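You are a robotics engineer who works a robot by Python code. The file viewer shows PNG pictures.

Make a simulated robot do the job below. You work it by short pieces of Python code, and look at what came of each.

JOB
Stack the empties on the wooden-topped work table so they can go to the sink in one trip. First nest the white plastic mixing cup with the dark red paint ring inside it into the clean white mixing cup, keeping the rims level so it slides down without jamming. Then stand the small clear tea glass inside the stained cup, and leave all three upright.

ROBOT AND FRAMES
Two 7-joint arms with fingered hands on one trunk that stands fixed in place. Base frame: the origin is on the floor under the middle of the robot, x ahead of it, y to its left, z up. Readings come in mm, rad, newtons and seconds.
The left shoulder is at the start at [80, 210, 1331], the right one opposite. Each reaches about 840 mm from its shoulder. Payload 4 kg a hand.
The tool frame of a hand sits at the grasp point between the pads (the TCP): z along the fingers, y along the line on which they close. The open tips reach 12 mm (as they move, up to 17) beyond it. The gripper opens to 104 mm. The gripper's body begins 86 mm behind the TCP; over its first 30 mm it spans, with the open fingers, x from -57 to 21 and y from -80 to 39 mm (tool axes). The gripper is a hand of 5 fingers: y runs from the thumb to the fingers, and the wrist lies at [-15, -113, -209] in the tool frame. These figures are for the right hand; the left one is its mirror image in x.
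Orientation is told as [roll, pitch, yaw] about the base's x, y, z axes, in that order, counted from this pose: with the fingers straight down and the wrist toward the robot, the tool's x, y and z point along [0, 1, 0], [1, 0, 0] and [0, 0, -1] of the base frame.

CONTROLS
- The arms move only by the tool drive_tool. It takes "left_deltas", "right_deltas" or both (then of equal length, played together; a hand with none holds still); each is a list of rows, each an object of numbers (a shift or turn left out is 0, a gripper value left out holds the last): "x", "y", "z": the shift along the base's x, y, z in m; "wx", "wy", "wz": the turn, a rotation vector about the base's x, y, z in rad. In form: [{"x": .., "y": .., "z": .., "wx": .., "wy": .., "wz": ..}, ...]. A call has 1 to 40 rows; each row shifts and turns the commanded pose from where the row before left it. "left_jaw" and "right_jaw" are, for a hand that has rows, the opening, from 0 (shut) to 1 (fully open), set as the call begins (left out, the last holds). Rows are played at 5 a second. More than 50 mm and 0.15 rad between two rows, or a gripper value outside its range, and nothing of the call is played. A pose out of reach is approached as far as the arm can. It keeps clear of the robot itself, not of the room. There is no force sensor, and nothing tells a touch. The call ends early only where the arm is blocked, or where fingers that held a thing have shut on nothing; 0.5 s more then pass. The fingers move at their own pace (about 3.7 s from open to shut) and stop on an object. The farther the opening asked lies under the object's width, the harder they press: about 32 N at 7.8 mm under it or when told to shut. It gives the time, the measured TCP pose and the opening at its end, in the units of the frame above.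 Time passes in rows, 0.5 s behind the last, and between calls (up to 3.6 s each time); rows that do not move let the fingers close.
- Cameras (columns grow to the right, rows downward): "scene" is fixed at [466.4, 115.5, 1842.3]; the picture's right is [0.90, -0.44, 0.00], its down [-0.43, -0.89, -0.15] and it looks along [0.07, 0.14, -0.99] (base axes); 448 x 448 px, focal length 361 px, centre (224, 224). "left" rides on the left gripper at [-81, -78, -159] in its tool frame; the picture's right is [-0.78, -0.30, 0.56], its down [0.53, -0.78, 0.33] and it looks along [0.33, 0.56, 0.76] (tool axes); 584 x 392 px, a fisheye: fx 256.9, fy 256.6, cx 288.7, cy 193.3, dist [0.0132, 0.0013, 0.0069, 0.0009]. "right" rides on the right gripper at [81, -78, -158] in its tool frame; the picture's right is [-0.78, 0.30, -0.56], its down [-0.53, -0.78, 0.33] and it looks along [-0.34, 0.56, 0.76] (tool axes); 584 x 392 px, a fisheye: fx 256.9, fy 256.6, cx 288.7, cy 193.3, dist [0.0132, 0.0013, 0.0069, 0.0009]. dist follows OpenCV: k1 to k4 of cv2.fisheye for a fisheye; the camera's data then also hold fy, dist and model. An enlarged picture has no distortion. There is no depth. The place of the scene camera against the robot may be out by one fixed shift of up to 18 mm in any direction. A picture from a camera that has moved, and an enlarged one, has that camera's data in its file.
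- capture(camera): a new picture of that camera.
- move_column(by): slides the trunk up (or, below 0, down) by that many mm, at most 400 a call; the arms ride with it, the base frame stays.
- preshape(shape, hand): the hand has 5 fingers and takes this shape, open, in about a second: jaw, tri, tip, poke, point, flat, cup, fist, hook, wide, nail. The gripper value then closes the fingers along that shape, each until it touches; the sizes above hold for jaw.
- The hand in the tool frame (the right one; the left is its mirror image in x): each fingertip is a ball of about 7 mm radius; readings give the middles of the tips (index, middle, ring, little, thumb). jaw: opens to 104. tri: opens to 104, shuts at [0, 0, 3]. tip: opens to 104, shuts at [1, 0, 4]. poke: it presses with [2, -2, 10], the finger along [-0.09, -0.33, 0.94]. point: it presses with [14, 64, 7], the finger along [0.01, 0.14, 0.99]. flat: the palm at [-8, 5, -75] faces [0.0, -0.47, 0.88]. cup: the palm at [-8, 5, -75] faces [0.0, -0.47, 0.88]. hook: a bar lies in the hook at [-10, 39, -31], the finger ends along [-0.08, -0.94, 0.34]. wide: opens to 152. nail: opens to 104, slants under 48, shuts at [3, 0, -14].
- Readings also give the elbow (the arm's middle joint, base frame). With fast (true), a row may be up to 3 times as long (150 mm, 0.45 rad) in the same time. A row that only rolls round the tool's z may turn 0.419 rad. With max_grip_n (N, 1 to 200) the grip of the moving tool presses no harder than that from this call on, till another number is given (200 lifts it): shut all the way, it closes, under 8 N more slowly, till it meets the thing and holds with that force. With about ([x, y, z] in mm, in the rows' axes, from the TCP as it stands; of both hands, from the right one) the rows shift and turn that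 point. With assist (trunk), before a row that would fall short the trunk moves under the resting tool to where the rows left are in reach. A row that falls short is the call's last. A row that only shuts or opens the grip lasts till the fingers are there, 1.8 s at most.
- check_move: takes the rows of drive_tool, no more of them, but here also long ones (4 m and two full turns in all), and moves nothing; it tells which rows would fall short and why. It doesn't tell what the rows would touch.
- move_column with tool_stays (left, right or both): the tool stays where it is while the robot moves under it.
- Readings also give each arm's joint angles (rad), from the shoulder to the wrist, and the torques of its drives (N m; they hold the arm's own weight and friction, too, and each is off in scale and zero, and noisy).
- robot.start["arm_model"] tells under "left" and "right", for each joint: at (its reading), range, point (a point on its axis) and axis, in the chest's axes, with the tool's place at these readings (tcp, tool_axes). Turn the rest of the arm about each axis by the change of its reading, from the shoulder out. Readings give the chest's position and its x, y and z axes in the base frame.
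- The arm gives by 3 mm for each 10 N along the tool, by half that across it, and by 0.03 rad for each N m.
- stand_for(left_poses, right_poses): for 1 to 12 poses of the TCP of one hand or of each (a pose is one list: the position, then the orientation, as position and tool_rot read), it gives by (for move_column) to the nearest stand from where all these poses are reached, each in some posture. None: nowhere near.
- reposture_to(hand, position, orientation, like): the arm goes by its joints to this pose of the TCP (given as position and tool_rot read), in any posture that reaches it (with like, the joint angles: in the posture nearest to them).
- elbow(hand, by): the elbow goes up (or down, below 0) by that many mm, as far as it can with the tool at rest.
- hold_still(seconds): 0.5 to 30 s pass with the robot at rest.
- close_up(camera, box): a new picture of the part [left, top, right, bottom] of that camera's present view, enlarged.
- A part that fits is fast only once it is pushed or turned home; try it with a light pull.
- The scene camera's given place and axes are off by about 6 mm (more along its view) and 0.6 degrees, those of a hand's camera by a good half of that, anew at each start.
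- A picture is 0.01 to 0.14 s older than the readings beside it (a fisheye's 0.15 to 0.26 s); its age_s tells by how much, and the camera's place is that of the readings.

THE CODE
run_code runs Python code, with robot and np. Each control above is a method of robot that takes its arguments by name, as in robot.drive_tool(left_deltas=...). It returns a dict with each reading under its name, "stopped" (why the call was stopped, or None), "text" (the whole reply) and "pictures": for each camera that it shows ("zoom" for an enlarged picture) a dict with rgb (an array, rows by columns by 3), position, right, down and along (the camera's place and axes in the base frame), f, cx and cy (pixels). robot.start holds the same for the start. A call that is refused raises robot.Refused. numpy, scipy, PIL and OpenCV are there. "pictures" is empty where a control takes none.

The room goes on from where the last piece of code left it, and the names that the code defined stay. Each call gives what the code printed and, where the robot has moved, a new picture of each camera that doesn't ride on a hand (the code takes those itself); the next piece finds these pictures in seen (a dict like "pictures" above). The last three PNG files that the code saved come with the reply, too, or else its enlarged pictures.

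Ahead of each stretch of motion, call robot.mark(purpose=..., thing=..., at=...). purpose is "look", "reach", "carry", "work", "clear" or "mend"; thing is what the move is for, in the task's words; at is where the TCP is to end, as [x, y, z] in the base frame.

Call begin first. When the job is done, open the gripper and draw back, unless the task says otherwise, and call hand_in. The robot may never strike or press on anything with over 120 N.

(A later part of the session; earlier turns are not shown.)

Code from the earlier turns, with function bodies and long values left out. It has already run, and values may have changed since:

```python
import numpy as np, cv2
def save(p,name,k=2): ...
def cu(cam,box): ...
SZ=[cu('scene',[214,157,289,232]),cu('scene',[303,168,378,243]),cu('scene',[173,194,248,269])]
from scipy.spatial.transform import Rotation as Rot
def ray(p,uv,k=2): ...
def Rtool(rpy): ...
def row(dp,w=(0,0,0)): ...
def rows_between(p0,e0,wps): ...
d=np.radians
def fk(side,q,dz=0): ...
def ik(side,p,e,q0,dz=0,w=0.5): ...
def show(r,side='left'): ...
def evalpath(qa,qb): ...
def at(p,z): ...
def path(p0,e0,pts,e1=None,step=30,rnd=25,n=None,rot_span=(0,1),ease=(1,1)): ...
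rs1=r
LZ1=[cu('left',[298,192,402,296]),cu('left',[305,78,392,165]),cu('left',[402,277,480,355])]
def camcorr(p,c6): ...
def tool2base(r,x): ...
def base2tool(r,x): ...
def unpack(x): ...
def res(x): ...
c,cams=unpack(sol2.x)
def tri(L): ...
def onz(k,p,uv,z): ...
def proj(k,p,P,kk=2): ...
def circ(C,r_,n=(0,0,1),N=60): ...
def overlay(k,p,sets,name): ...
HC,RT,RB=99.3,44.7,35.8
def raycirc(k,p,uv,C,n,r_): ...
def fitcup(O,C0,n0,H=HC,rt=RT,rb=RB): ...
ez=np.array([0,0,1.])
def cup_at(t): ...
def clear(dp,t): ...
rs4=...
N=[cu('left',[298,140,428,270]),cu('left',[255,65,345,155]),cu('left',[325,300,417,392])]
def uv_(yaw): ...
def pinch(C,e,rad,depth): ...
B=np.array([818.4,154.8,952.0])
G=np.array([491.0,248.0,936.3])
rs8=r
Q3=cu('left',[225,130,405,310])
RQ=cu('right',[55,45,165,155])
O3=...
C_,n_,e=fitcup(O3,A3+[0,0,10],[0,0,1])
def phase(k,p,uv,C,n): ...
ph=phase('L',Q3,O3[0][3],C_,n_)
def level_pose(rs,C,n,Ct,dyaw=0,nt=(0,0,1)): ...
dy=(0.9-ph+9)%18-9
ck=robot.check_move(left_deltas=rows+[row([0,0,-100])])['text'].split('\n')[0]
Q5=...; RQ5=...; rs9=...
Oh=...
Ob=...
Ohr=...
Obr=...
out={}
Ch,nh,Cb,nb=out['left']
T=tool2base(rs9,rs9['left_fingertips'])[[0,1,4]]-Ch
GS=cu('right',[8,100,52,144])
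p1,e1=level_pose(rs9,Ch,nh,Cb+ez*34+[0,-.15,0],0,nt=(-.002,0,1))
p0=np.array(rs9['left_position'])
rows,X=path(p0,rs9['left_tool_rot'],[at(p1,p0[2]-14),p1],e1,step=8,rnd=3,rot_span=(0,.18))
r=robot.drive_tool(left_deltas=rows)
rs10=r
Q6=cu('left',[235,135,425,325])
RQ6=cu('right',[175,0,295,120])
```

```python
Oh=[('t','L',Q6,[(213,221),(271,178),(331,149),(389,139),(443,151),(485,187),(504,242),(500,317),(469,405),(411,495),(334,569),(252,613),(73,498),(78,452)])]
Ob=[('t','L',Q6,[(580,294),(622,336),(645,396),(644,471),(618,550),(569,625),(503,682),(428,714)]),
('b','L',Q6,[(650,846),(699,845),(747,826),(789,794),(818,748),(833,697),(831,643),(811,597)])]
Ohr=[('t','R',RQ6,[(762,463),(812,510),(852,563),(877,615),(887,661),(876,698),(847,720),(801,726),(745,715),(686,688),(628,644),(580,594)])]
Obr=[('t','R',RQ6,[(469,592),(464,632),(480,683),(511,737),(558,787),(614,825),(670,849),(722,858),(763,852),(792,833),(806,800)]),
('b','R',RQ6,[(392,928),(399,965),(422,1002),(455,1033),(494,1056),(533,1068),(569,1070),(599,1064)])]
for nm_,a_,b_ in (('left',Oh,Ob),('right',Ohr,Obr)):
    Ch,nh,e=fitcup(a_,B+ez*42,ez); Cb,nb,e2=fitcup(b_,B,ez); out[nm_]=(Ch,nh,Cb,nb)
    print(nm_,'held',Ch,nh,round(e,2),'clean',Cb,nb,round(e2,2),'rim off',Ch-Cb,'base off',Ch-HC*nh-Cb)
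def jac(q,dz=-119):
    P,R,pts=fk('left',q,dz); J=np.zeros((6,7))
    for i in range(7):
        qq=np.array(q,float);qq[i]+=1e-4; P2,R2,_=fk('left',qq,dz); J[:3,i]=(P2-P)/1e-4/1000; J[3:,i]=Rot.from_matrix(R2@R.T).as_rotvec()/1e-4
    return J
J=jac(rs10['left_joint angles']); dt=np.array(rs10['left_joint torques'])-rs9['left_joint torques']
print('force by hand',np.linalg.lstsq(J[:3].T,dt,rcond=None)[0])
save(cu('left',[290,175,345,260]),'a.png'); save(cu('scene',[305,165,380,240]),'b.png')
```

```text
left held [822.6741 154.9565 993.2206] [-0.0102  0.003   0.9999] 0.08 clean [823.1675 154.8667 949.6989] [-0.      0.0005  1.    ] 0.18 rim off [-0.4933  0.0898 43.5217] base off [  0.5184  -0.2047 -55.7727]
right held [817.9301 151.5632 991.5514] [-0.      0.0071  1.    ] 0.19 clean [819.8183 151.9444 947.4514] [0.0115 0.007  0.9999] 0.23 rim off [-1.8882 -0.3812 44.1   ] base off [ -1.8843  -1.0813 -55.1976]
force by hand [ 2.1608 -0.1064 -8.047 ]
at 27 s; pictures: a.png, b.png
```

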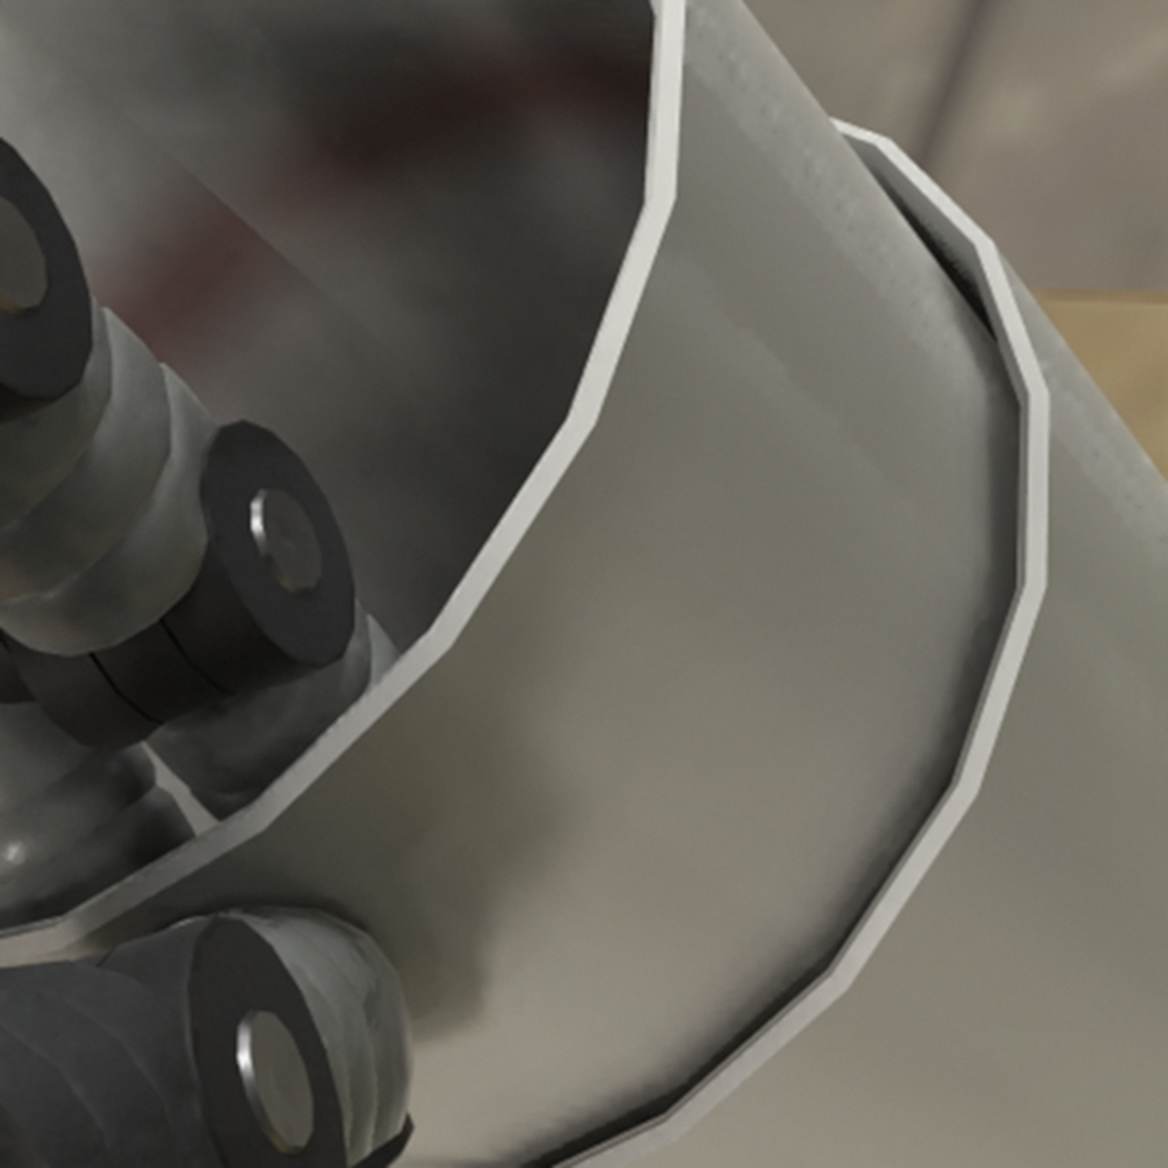

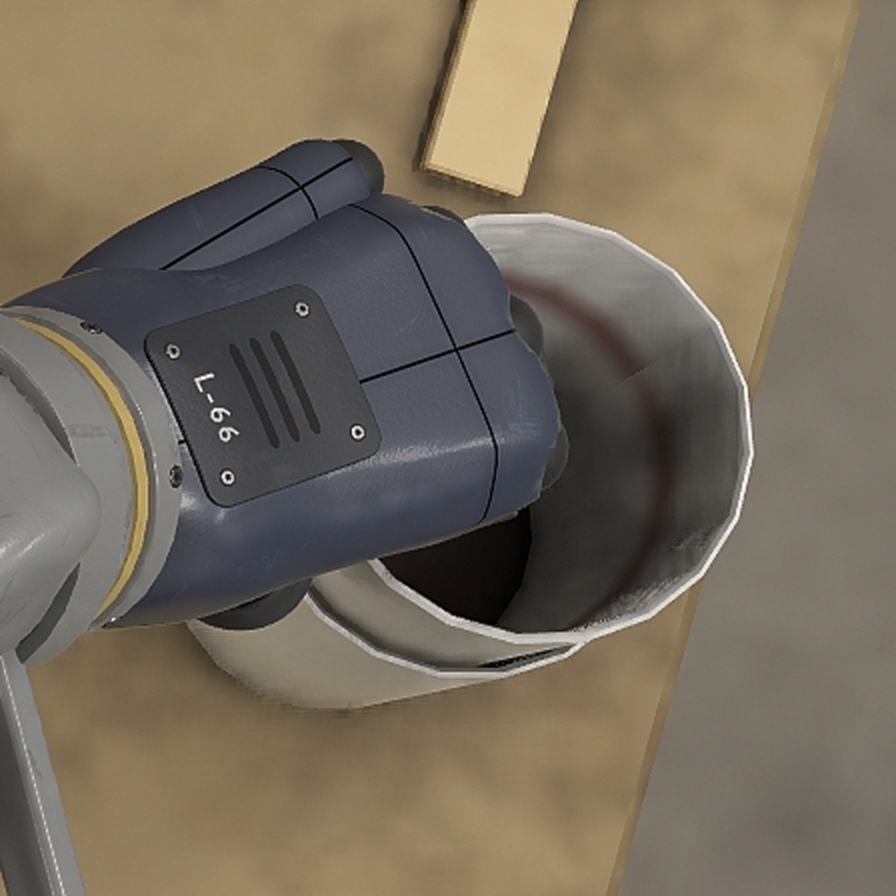

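```python
robot.mark(purpose='work',thing='stained mixing cup in the clean cup',at=[781.,163.,991.])
RZa=cu('right',[185,25,275,115])
r=robot.drive_tool(left_deltas=[row([0,0,z]) for z in (3,4,3,2,1)]); show(r); rs11=r
Q7=cu('left',[235,135,425,325]); save(Q7,'Q7.png')
RQ7=cu('right',[175,0,295,120]); save(RQ7,'RQ7.png')
```

```text
stopped None t 28.4
position [781.1, 163.0, 989.9]
tool_rot [0.011, -0.257, -0.098]
gripper_width 0.1
shape tri
fingertips [[-8.5, 6.0, 4.3], [8.7, 6.8, 2.8], [25.1, -4.7, -65.4], [36.9, -5.2, -71.4], [1.5, -6.3, 3.8]]
joint angles [-0.281, 1.171, 0.679, 0.791, -0.363, -0.941, -0.356]
joint torques [-0.76, 12.67, -2.45, 5.64, 0.28, 0.96, 0.12]
elbow [336.1, 122.6, 1082.0]
chest [4.3, 0.9, 1211.1] right [591.2, -88.6, 1077.6]
at 28 s; pictures: scene, Q7.png, RQ7.png
```

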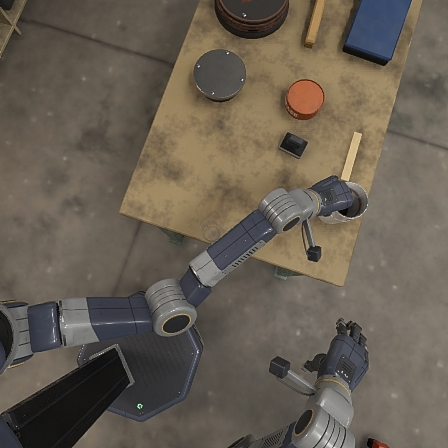

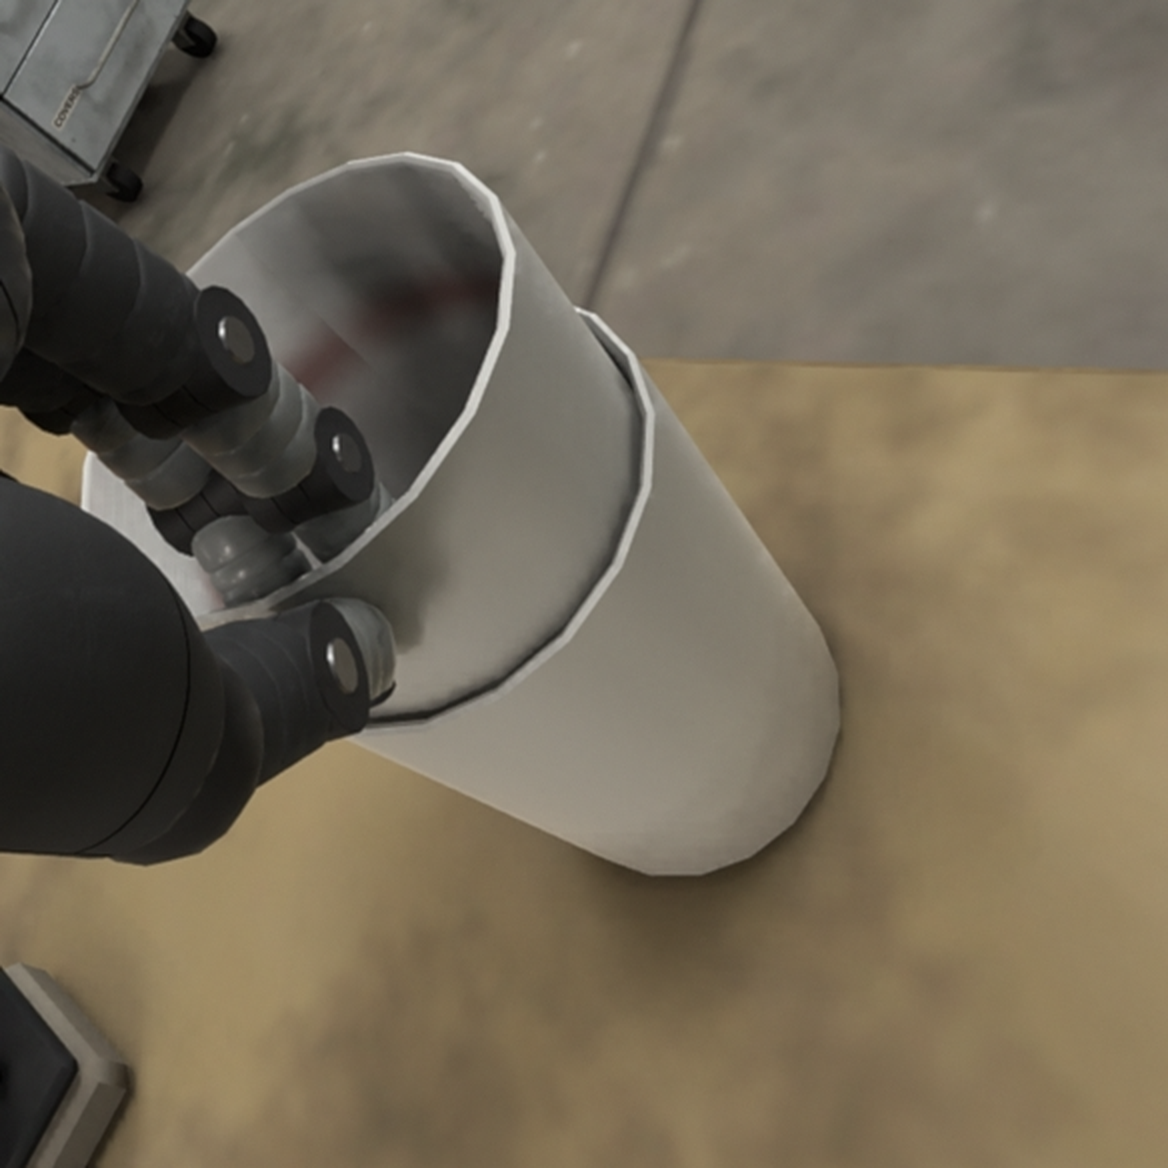

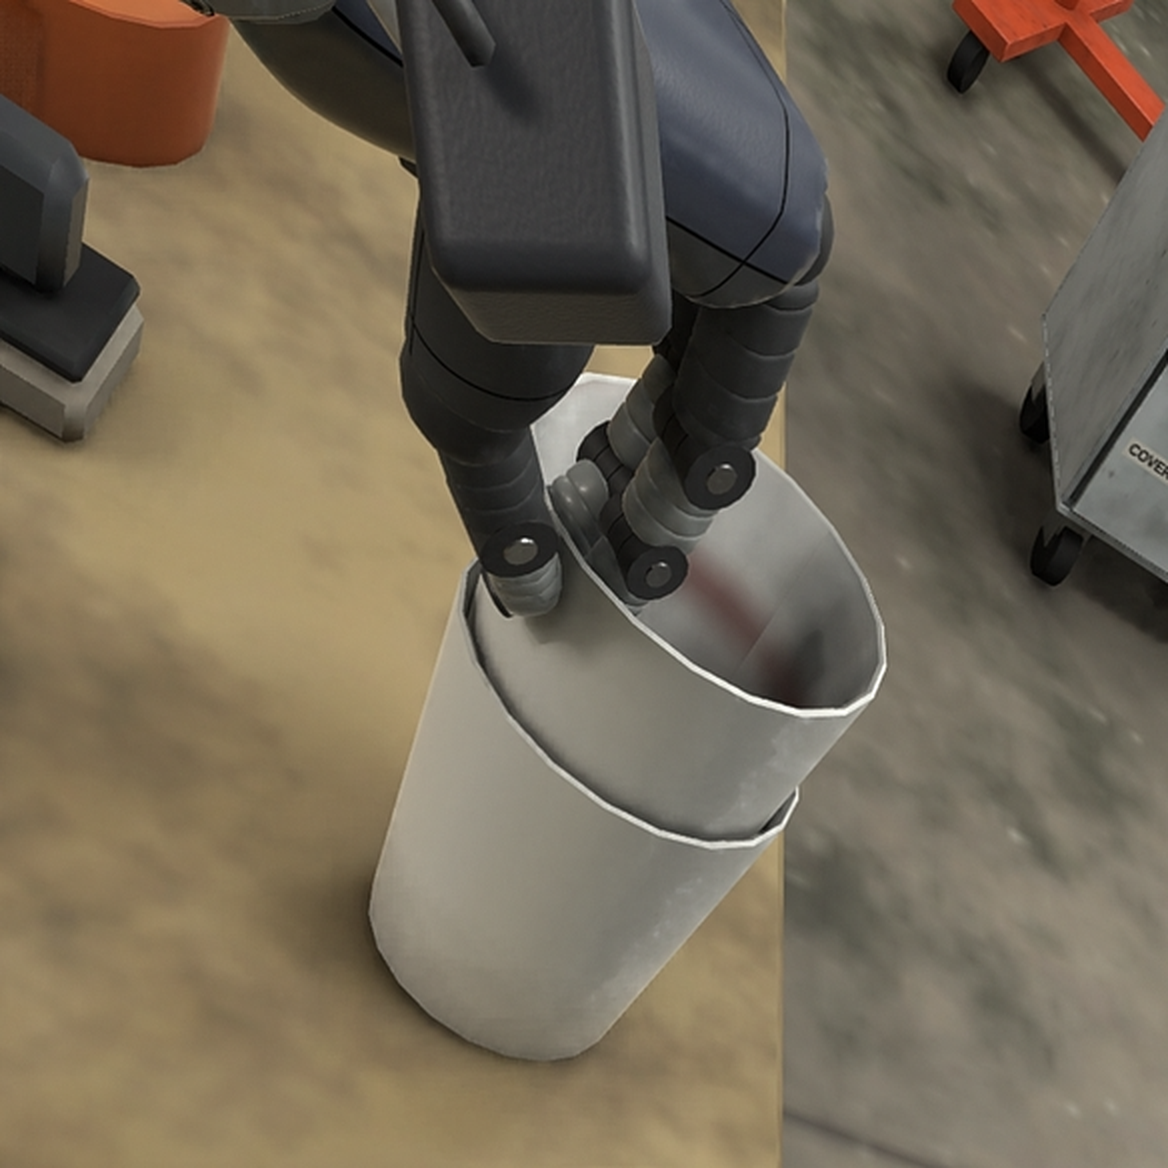

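```python
Oh7=[('t','L',Q7,[(229,232),(288,189),(348,162),(407,152),(459,164),(499,200),(516,256),(510,329),(477,416),(417,502),(339,573),(258,614),(82,505),(87,455)])]
Ob7=[('t','L',Q7,[(594,311),(634,352),(654,412),(652,487),(624,565),(573,640),(505,696),(429,728),(360,733)]),
('b','L',Q7,[(653,876),(702,875),(750,858),(793,826),(824,781),(840,729),(839,676),(821,629)])]
Ch7,nh7,e=fitcup(Oh7,B+ez*42,ez); Cb7,nb7,e2=fitcup(Ob7,B,ez)
print('held',Ch7,nh7,round(e,2),'clean',Cb7,nb7,round(e2,2),'rim off',Ch7-Cb7,(Ch7-Cb7)@nb7)
bc=circ(Cb7-HC*nb7,RB,nb7,360); print('base z',bc[:,2].min(),bc[:,2].max(),'was',out['left'][2][2]-HC)
print(phase('L',Q7,Oh7[0][3],Ch7,nh7),phase('L',Q7,Ob7[0][3],Cb7,nb7))
for rs,(C,n) in ((rs11,(Ch7,nh7)),(rs10,out['left'][:2])):
    T=tool2base(rs,rs['left_fingertips'])[[0,1,4]]-C; Tr=T-np.outer(T@n,n); print(base2tool(rs,C),'axial',T@n,'radial',np.linalg.norm(Tr,axis=1),'az',np.degrees(np.arctan2(Tr[:,1],Tr[:,0]))%360)
P=onz('S',SZ[1],[(290,388),(330,381),(380,386),(425,406),(460,438),(482,480),(488,530),(478,578),(450,620)],855); print('clean floor r',np.hypot(P[:,0]-818.4,P[:,1]-155.7))
```

```text
held [823.7742 154.0874 994.8047] [ 0.0317 -0.0175  0.9993] 0.09 clean [822.1066 154.6172 951.6113] [ 0.0473 -0.0216  0.9986] 0.18 rim off [ 1.6676 -0.5298 43.1934] 43.22530505255715
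base z 850.584915650848 854.3061258169907 was 850.3989341055104
0.7034249603685816 -0.378319461650845
[-4.7632 43.1647  6.2209] axial [ -8.7807  -7.1789 -11.8589] radial [36.3561 38.2599 48.4893] az [180.5194 153.9936 167.1931]
[-3.6391 42.9671  3.6895] axial [-10.1087  -8.2206 -11.9019] radial [35.894  37.33   48.0858] az [182.2386 155.1892 169.6631]
clean floor r [33.5738 33.3234 33.5321 33.898  34.1516 33.9776 33.4601 33.3848 33.2451]
at 28 s; pictures: none, as the robot has not moved
```

```python
def onplane_tool(rs,k,p,uv,x):
    q=camcorr(p,cams[k]); o=base2tool(rs,q['position']); dd=ray(q,[uv])[0]@Rtool(rs['left_tool_rot']); return o+dd*(x-o[0])/dd[0]
print('thumb IP',onplane_tool(rs11,'L',Q7,(342,666),-8.5),base2tool(rs8,tri([('L',Q3,(440,752)),('R',RQ,(250,559))])),onplane_tool(rs8,'R',RQ,(250,559),-12))
print('idx DIP',onplane_tool(rs11,'L',Q7,(347,451),-18.2),'PIP',onplane_tool(rs11,'L',Q7,(235,339),-19.7))
print('mid PIP',onplane_tool(rs8,'R',RQ,(594,417),-3))
Gr,nGr,e=fitcup([('t','R',GS,[(100,13),(250,22),(400,52),(530,100),(640,157),(720,218),(765,272),(779,320),(765,370),(720,413),(650,450),(580,470),(430,485),(300,478),(150,450),(50,420)])],G,ez,rt=28.8); print(Gr,nGr,e)
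sil=[(785,325),(795,365),(803,400),(812,435),(835,485),(865,528),(920,585),(975,640),(1005,675),(1015,720),(1010,775),(975,830),(900,860),(820,866)]
sil2=[(30,424),(100,460),(150,486),(200,513),(260,550),(316,596),(370,660),(445,745),(520,795),(600,825)]
for dz in (0,3,6,10,15,20,30,40,50,60,70,78,83.6):
    print(dz,[np.hypot(*(onz('R',GS,S_,Gr[2]-dz)-Gr)[:,:2].T).min().round(1) for S_ in (sil,sil2)])
```

```text
thumb IP [ -8.5    -14.3377 -13.5925] [-10.5901 -17.2469 -14.2045] [-12.     -17.8541 -13.9088]
idx DIP [-18.2     13.7816 -10.2313] PIP [-19.7     22.4828 -34.0464]
mid PIP [ -3.      35.6382 -28.0119]
[490.3298 248.2944 932.9546] [ 0.0258 -0.0103  0.9996] 0.16771885233305905
0 [np.float64(29.7), np.float64(29.6)]
3 [np.float64(28.8), np.float64(28.3)]
6 [np.float64(28.1), np.float64(27.3)]
10 [np.float64(27.1), np.float64(26.3)]
15 [np.float64(26.0), np.float64(25.0)]
20 [np.float64(24.9), np.float64(23.8)]
30 [np.float64(23.2), np.float64(22.1)]
40 [np.float64(22.0), np.float64(21.2)]
50 [np.float64(21.9), np.float64(21.3)]
60 [np.float64(22.7), np.float64(22.3)]
70 [np.float64(23.7), np.float64(23.7)]
78 [np.float64(23.0), np.float64(22.3)]
83.6 [np.float64(21.1), np.float64(20.6)]
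at 28 s; pictures: none, as the robot has not moved
```

```python
robot.mark(purpose='carry',thing='nested mixing cups',at=[776.,165.5,986.])
r=robot.drive_tool(left_deltas=[row(np.array([-5,2.4,-5.5])*k) for k in (.3,.45,.25)]); show(r)
Q8=cu('left',[235,135,425,325]); save(Q8,'Q8.png')
robot.mark(purpose='clear',thing='nested mixing cups',at=[773.,166.,1020.])
r=robot.drive_tool(left_deltas=[row([0,0,0])]*3+[row([-.1*z,0,z]) for z in (2,6,10,10,6)],left_jaw=0.21); show(r); rs12=r
Q9=cu('left',[235,135,425,325]); save(Q9,'Q9.png')
GS2=cu('scene',[173,194,248,269]); overlay('S',GS2,[circ(G,28.8)],'o.png')
```

```text
stopped None t 29.3
position [776.2, 165.4, 986.8]
tool_rot [0.011, -0.259, -0.096]
gripper_width 0.1
shape tri
fingertips [[-8.5, 6.0, 4.3], [8.7, 6.8, 2.8], [25.1, -4.7, -65.4], [36.9, -5.2, -71.4], [1.5, -6.3, 3.8]]
joint angles [-0.288, 1.148, 0.684, 0.824, -0.349, -0.946, -0.37]
joint torques [-0.74, 11.31, -1.98, 4.77, 0.35, 0.77, -0.02]
elbow [330.9, 121.3, 1074.4]
chest [3.7, -0.1, 1212.0] right [590.8, -88.6, 1077.7]
stopped None t 32.2
position [773.9, 162.9, 1019.6]
tool_rot [0.012, -0.259, -0.098]
gripper_width 20.7
shape tri
fingertips [[-9.4, 18.7, 4.4], [8.8, 18.5, 4.4], [25.3, -7.3, -56.4], [35.9, -7.8, -61.7], [0.4, -18.4, 2.7]]
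joint angles [-0.297, 1.189, 0.663, 0.867, -0.365, -1.025, -0.356]
joint torques [-0.19, 11.72, -2.2, 4.79, 0.19, 0.72, 0.09]
elbow [334.9, 116.0, 1084.0]
chest [3.9, -0.2, 1212.0] right [591.0, -88.7, 1077.6]
at 32 s; pictures: scene, Q8.png, Q9.png, o.png
```

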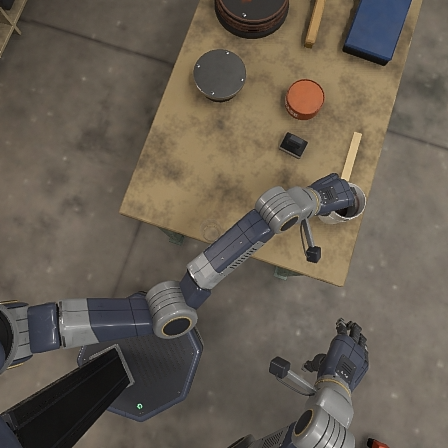

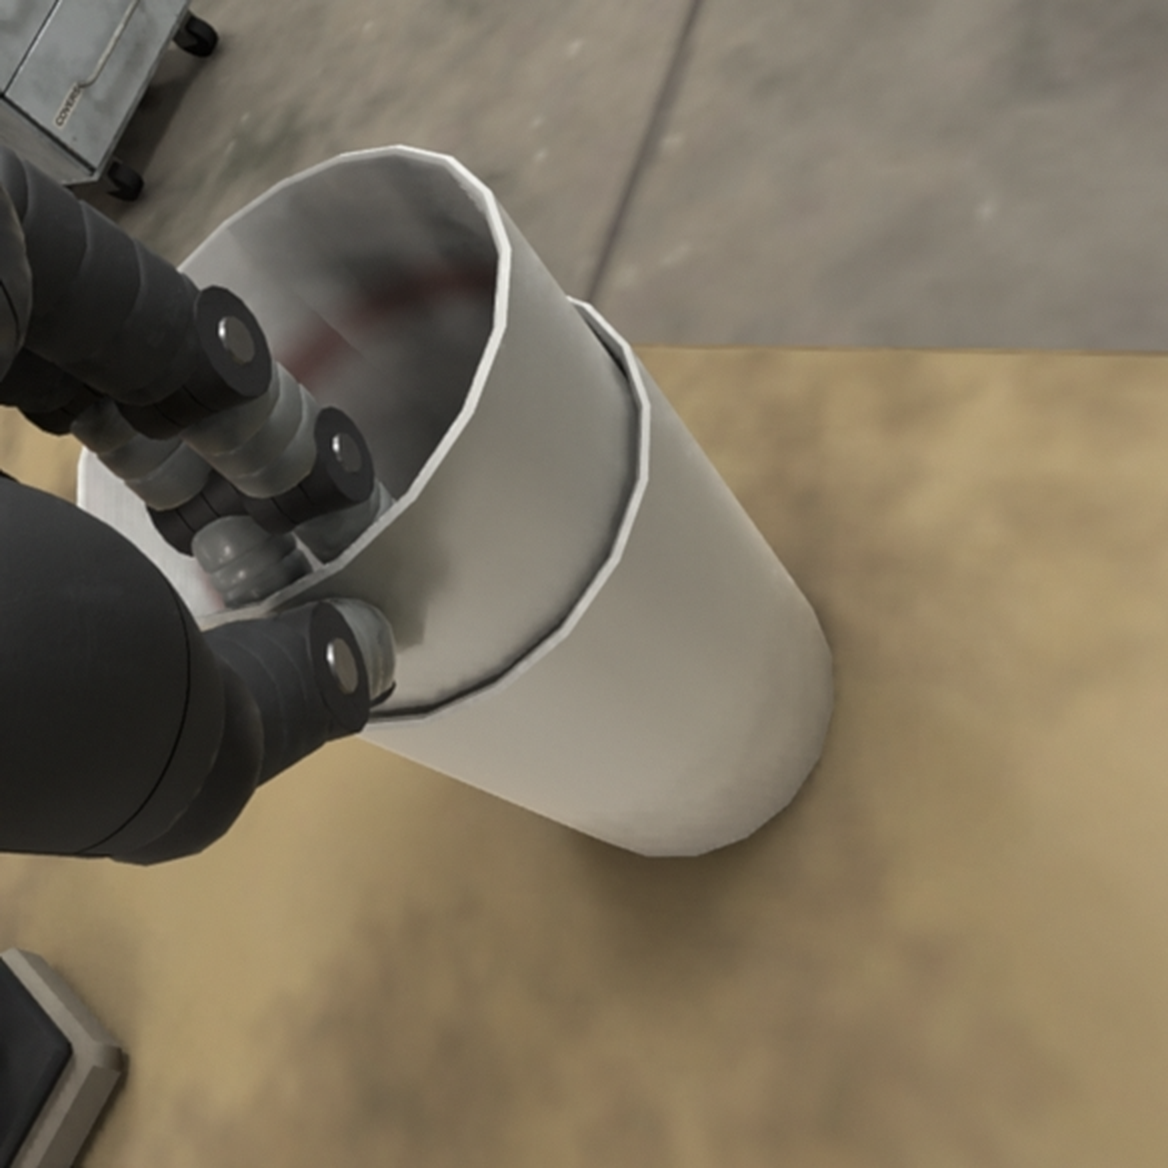

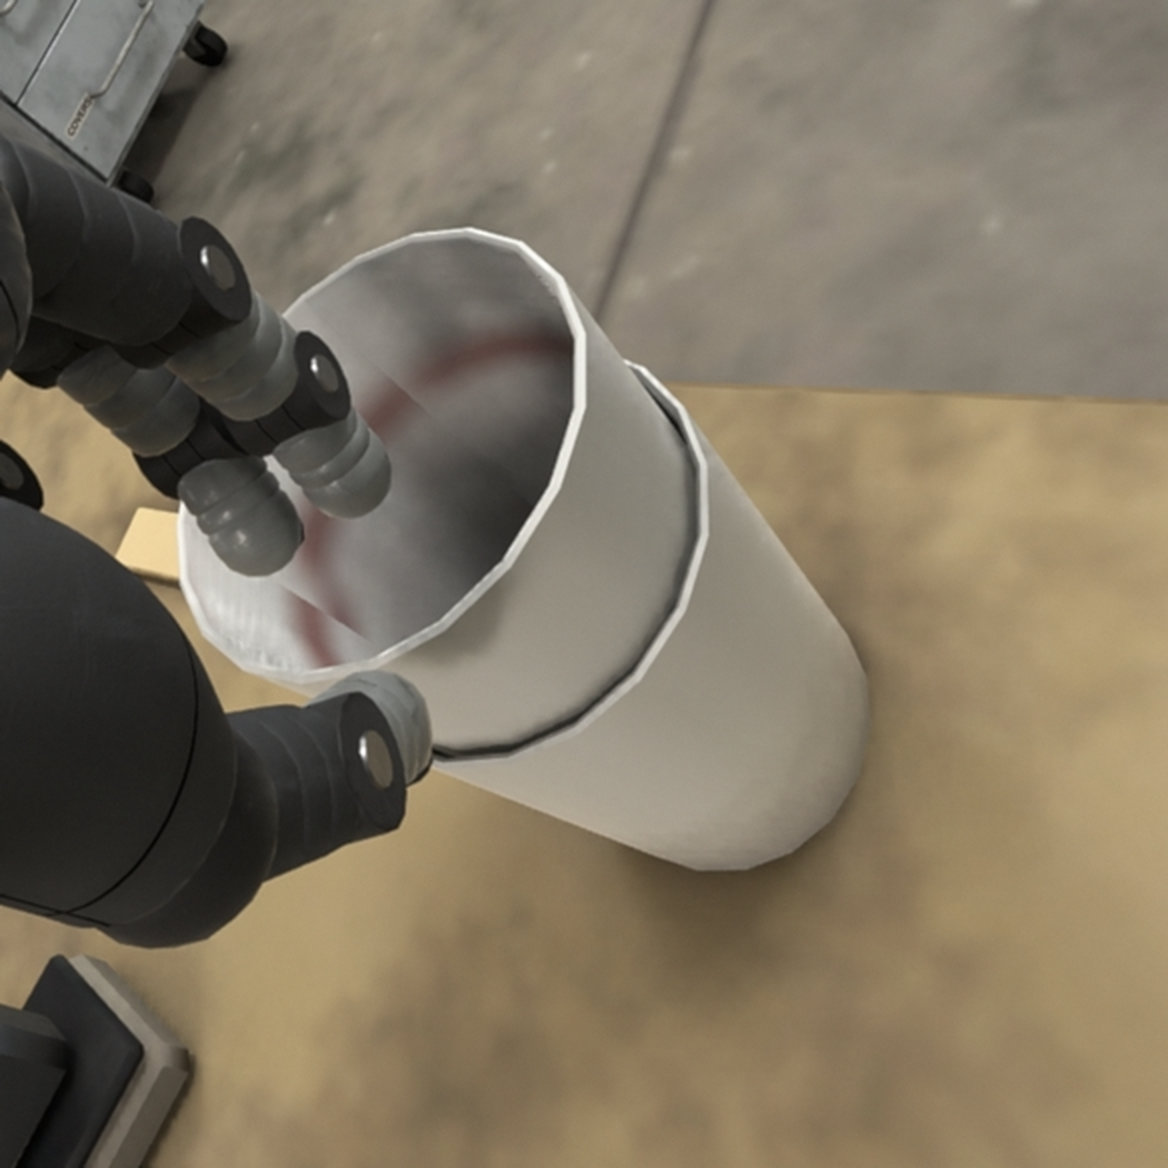

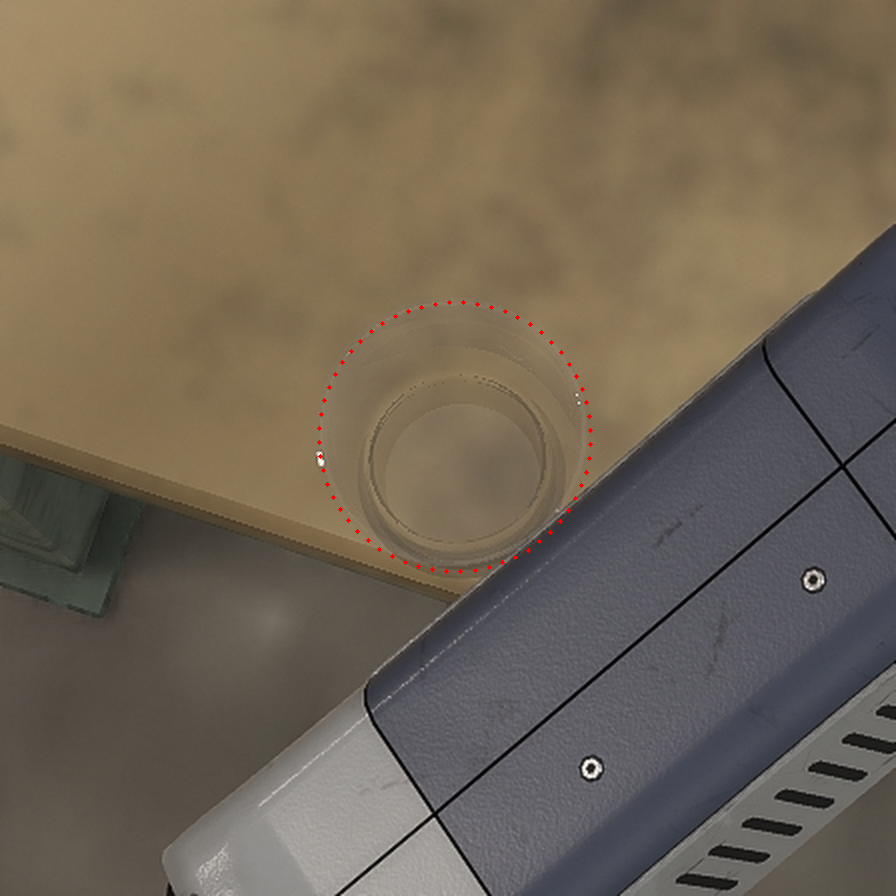

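```python
Oh9=[('t','L',Q9,[(301,298),(358,257),(416,233),(471,227),(523,241),(564,277),(586,334),(585,406),(559,487),(512,566),(447,630),(375,668),(304,682),(245,672),(204,637),(181,585),(177,526)])]
Ob9=[('t','L',Q9,[(643,366),(683,403),(706,461),(709,534),(687,611),(642,679),(580,733),(508,762),(436,765)]),
('b','L',Q9,[(704,870),(749,869),(792,852),(830,822),(856,779),(869,731),(866,681),(848,638)])]
Cs,ns,e=fitcup(Oh9,B+ez*42,ez); Cb9,nb9,e2=fitcup(Ob9,B,ez); print(Cs,ns,e,Cb9,nb9,e2,Cs-Cb9)
for pit,yaw in ((17,-6),(17,-15),(17,-25),(13,-15)):
    eG=[0,d(-pit),d(yaw)]; g=pinch(G,eG,25.6,6.5)
    eP=[0,d(-10),d(0)]; pl=Cs+[-14,0,-3]
    wp=[(at(g,985),eG),(g,eG),(at(g,1020),eG),(at(pl,1100),eP),(pl,eP)]
    print(g,robot.check_move(left_deltas=rows_between(rs12['left_position'],rs12['left_tool_rot'],wp))['text'].split('\n')[0])
    q,err=ik('left',g,eG,np.array([-.6,.3,1.,2.1,0,-1.3,-.7]),-119); print('  ',q.round(2),fk('left',q,-119)[2][3].round())
```

```text
[815.9719 155.917  997.6502] [0.0065 0.0024 1.    ] 0.13224973354938793 [817.1184 156.17   953.1213] [ 0.0017 -0.0041  1.    ] 0.14828030835579573 [-1.1464 -0.253  44.5289]
[465.4736 250.6829 933.4394] every row is in reach
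   [-0.66  0.1   1.03  2.13  0.33 -1.33 -0.44] [ 85. 185. 913.]
[466.2076 254.6431 933.4394] every row is in reach
   [-0.57  0.22  1.1   2.07  0.46 -1.49 -0.72] [120. 164. 918.]
[467.7378 258.8473 933.4394] every row is in reach
   [-0.41  0.36  1.09  1.98  0.52 -1.68 -0.97] [162. 155. 928.]
[466.453  254.5774 933.4352] every row is in reach
   [-0.54  0.32  1.07  2.05  0.34 -1.59 -0.74] [144. 151. 925.]
at 32 s; pictures: scene
```

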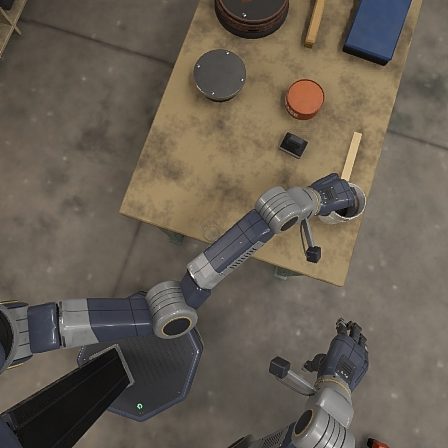

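```python
eG=[0,d(-16),d(-15)]; g=pinch(G,eG,25.6,6.5)
robot.mark(purpose='reach',thing='clear tea glass',at=[float(a) for a in g])
p0=np.array(rs12['left_position'])
rows,X=path(p0,rs12['left_tool_rot'],[at(g+(p0-g)*.06,1008),at(g,964)],eG,step=28,rnd=18)
ck=robot.check_move(left_deltas=rows)['text'].split('\n')[0]; print(ck)
if 'every row' in ck:
    r=robot.drive_tool(left_deltas=rows); show(r); rs13=r
    Q10=cu('left',[255,175,390,310]); overlay('L',Q10,[circ(G,28.8,N=24),tool2base(r,r['left_fingertips'])],'o.png')
    RQ10=cu('right',[5,90,50,145]); save(RQ10,'RQ10.png')
```

```text
every row is in reach
stopped None t 35.7
position [463.7, 258.6, 965.0]
tool_rot [0.002, -0.287, -0.265]
gripper_width 20.7
shape tri
fingertips [[-9.4, 18.7, 4.4], [8.8, 18.5, 4.4], [25.3, -7.3, -56.4], [35.9, -7.8, -61.7], [0.4, -18.4, 2.7]]
joint angles [-0.517, 0.401, 1.108, 2.119, 0.351, -1.676, -0.787]
joint torques [-0.13, 4.52, -1.41, 4.07, 0.64, 0.6, 0.0]
elbow [166.3, 142.1, 933.3]
chest [3.6, 0.8, 1212.9] right [590.9, -88.3, 1077.6]
at 36 s; pictures: scene, o.png, RQ10.png
```

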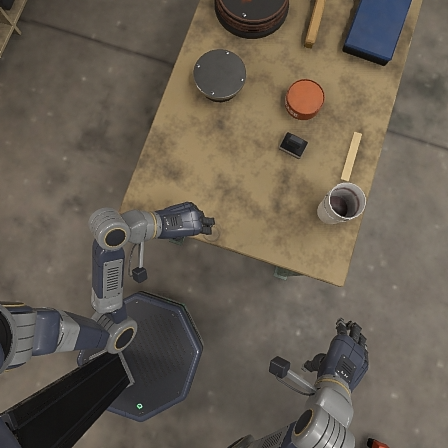

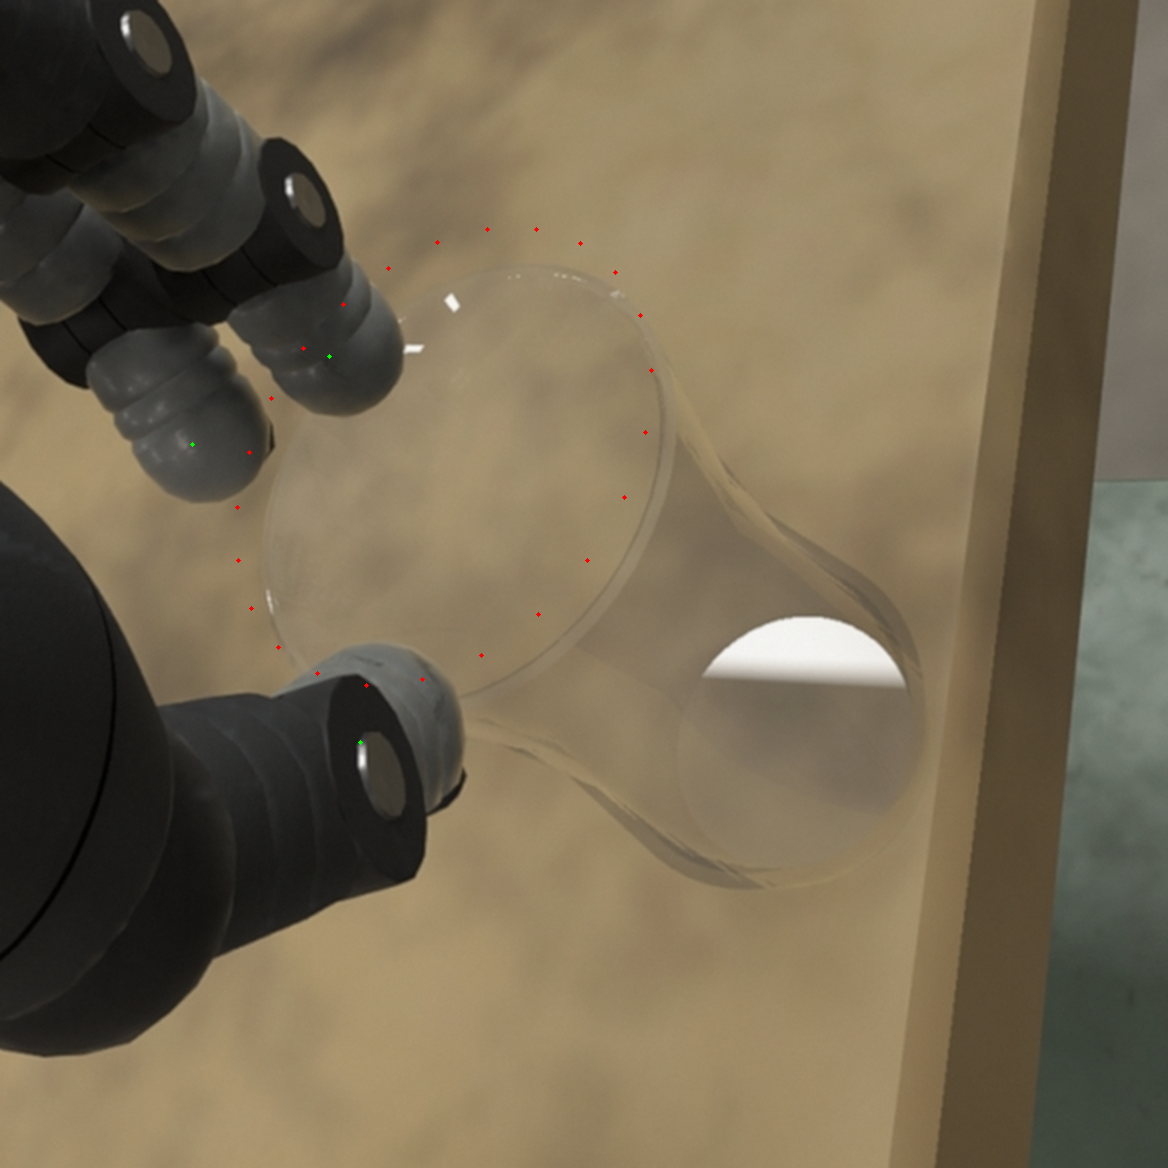

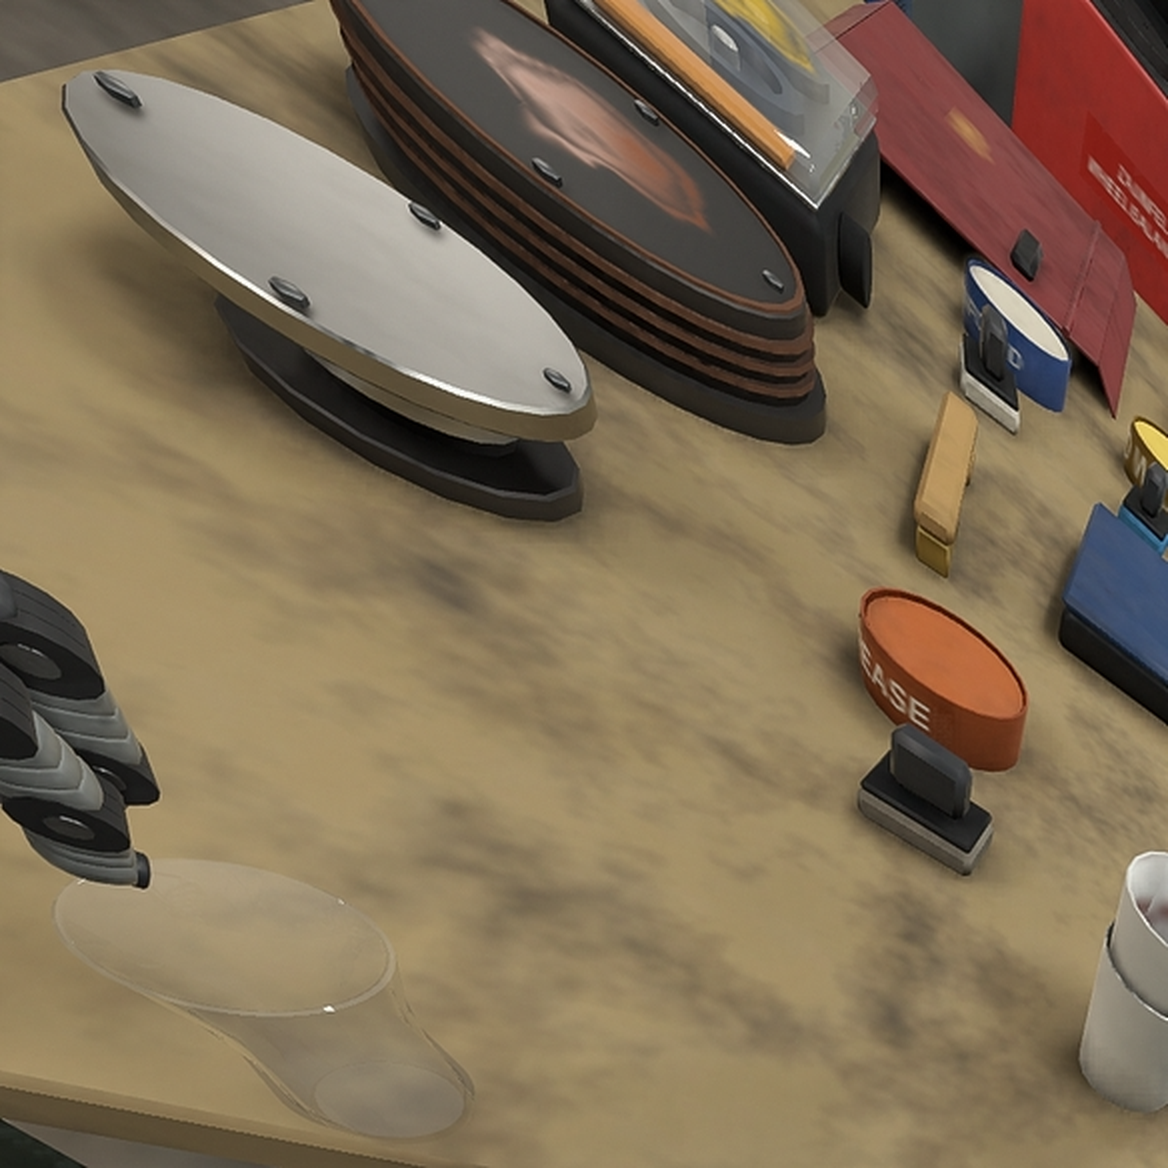

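```python
rr=robot.close_up(camera='left',box=[255,175,390,310]); print(rr.keys()); Q11=rr['pictures']['zoom']
def camM(p):
    M=np.stack([p['right'],p['down'],p['along']],1); U,_,Vt=np.linalg.svd(M); return U@Vt
for rs,p in ((rs1,LZ1[0]),(rs4,N[0]),(rs8,Q3),(rs9,Q5),(rs11,Q7),(rs12,Q9),(rs13,Q10),(rs13,Q11)):
    print(base2tool(rs,p['position']),Rot.from_matrix(Rtool(rs['left_tool_rot']).T@camM(p)).as_rotvec())
print(Q10['position'],Q11['position'])
overlay('L',Q11,[circ(G,28.8,N=24)],'o.png')
GS2=cu('scene',[173,194,248,269]); overlay('S',GS2,[circ(G,28.8,N=24),tool2base(rs13,rs13['left_fingertips'])],'o2.png')
print(robot.check_move(left_deltas=[row([0,0,0])])['text'])
```

```text
dict_keys(['stopped', 'text', '3.85 times; it has an f, cx and cy of its own', 'pictures'])
[ -80.2001  -78.6806 -158.8614] [-0.6737 -0.6707 -2.5046]
[ -80.221   -78.413  -161.1479] [-0.6716 -0.6711 -2.5061]
[ -81.0685  -79.1727 -158.0026] [-0.674  -0.6759 -2.5055]
[ -80.8135  -76.8156 -157.477 ] [-0.6744 -0.6701 -2.506 ]
[ -81.7595  -76.8626 -158.8326] [-0.6725 -0.6725 -2.5071]
[ -81.8743  -80.6533 -157.9865] [-0.6752 -0.6738 -2.5066]
[ -82.4333  -77.257  -158.7201] [-0.6753 -0.6712 -2.5075]
[ -82.4333  -77.257  -158.7201] [-0.6753 -0.6712 -2.5075]
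[ 327.2  209.9 1095.2] [ 327.2  209.9 1095.2]
every row is in reach
left fingertips at the last pose, as now bent (base frame): [[480.0, 243.0, 965.0], [485.0, 261.0, 965.0], [449.0, 286.0, 1016.0], [450.0, 298.0, 1022.0], [448.0, 261.0, 956.0]]
at 36 s; pictures: scene, o.png, o2.png
```

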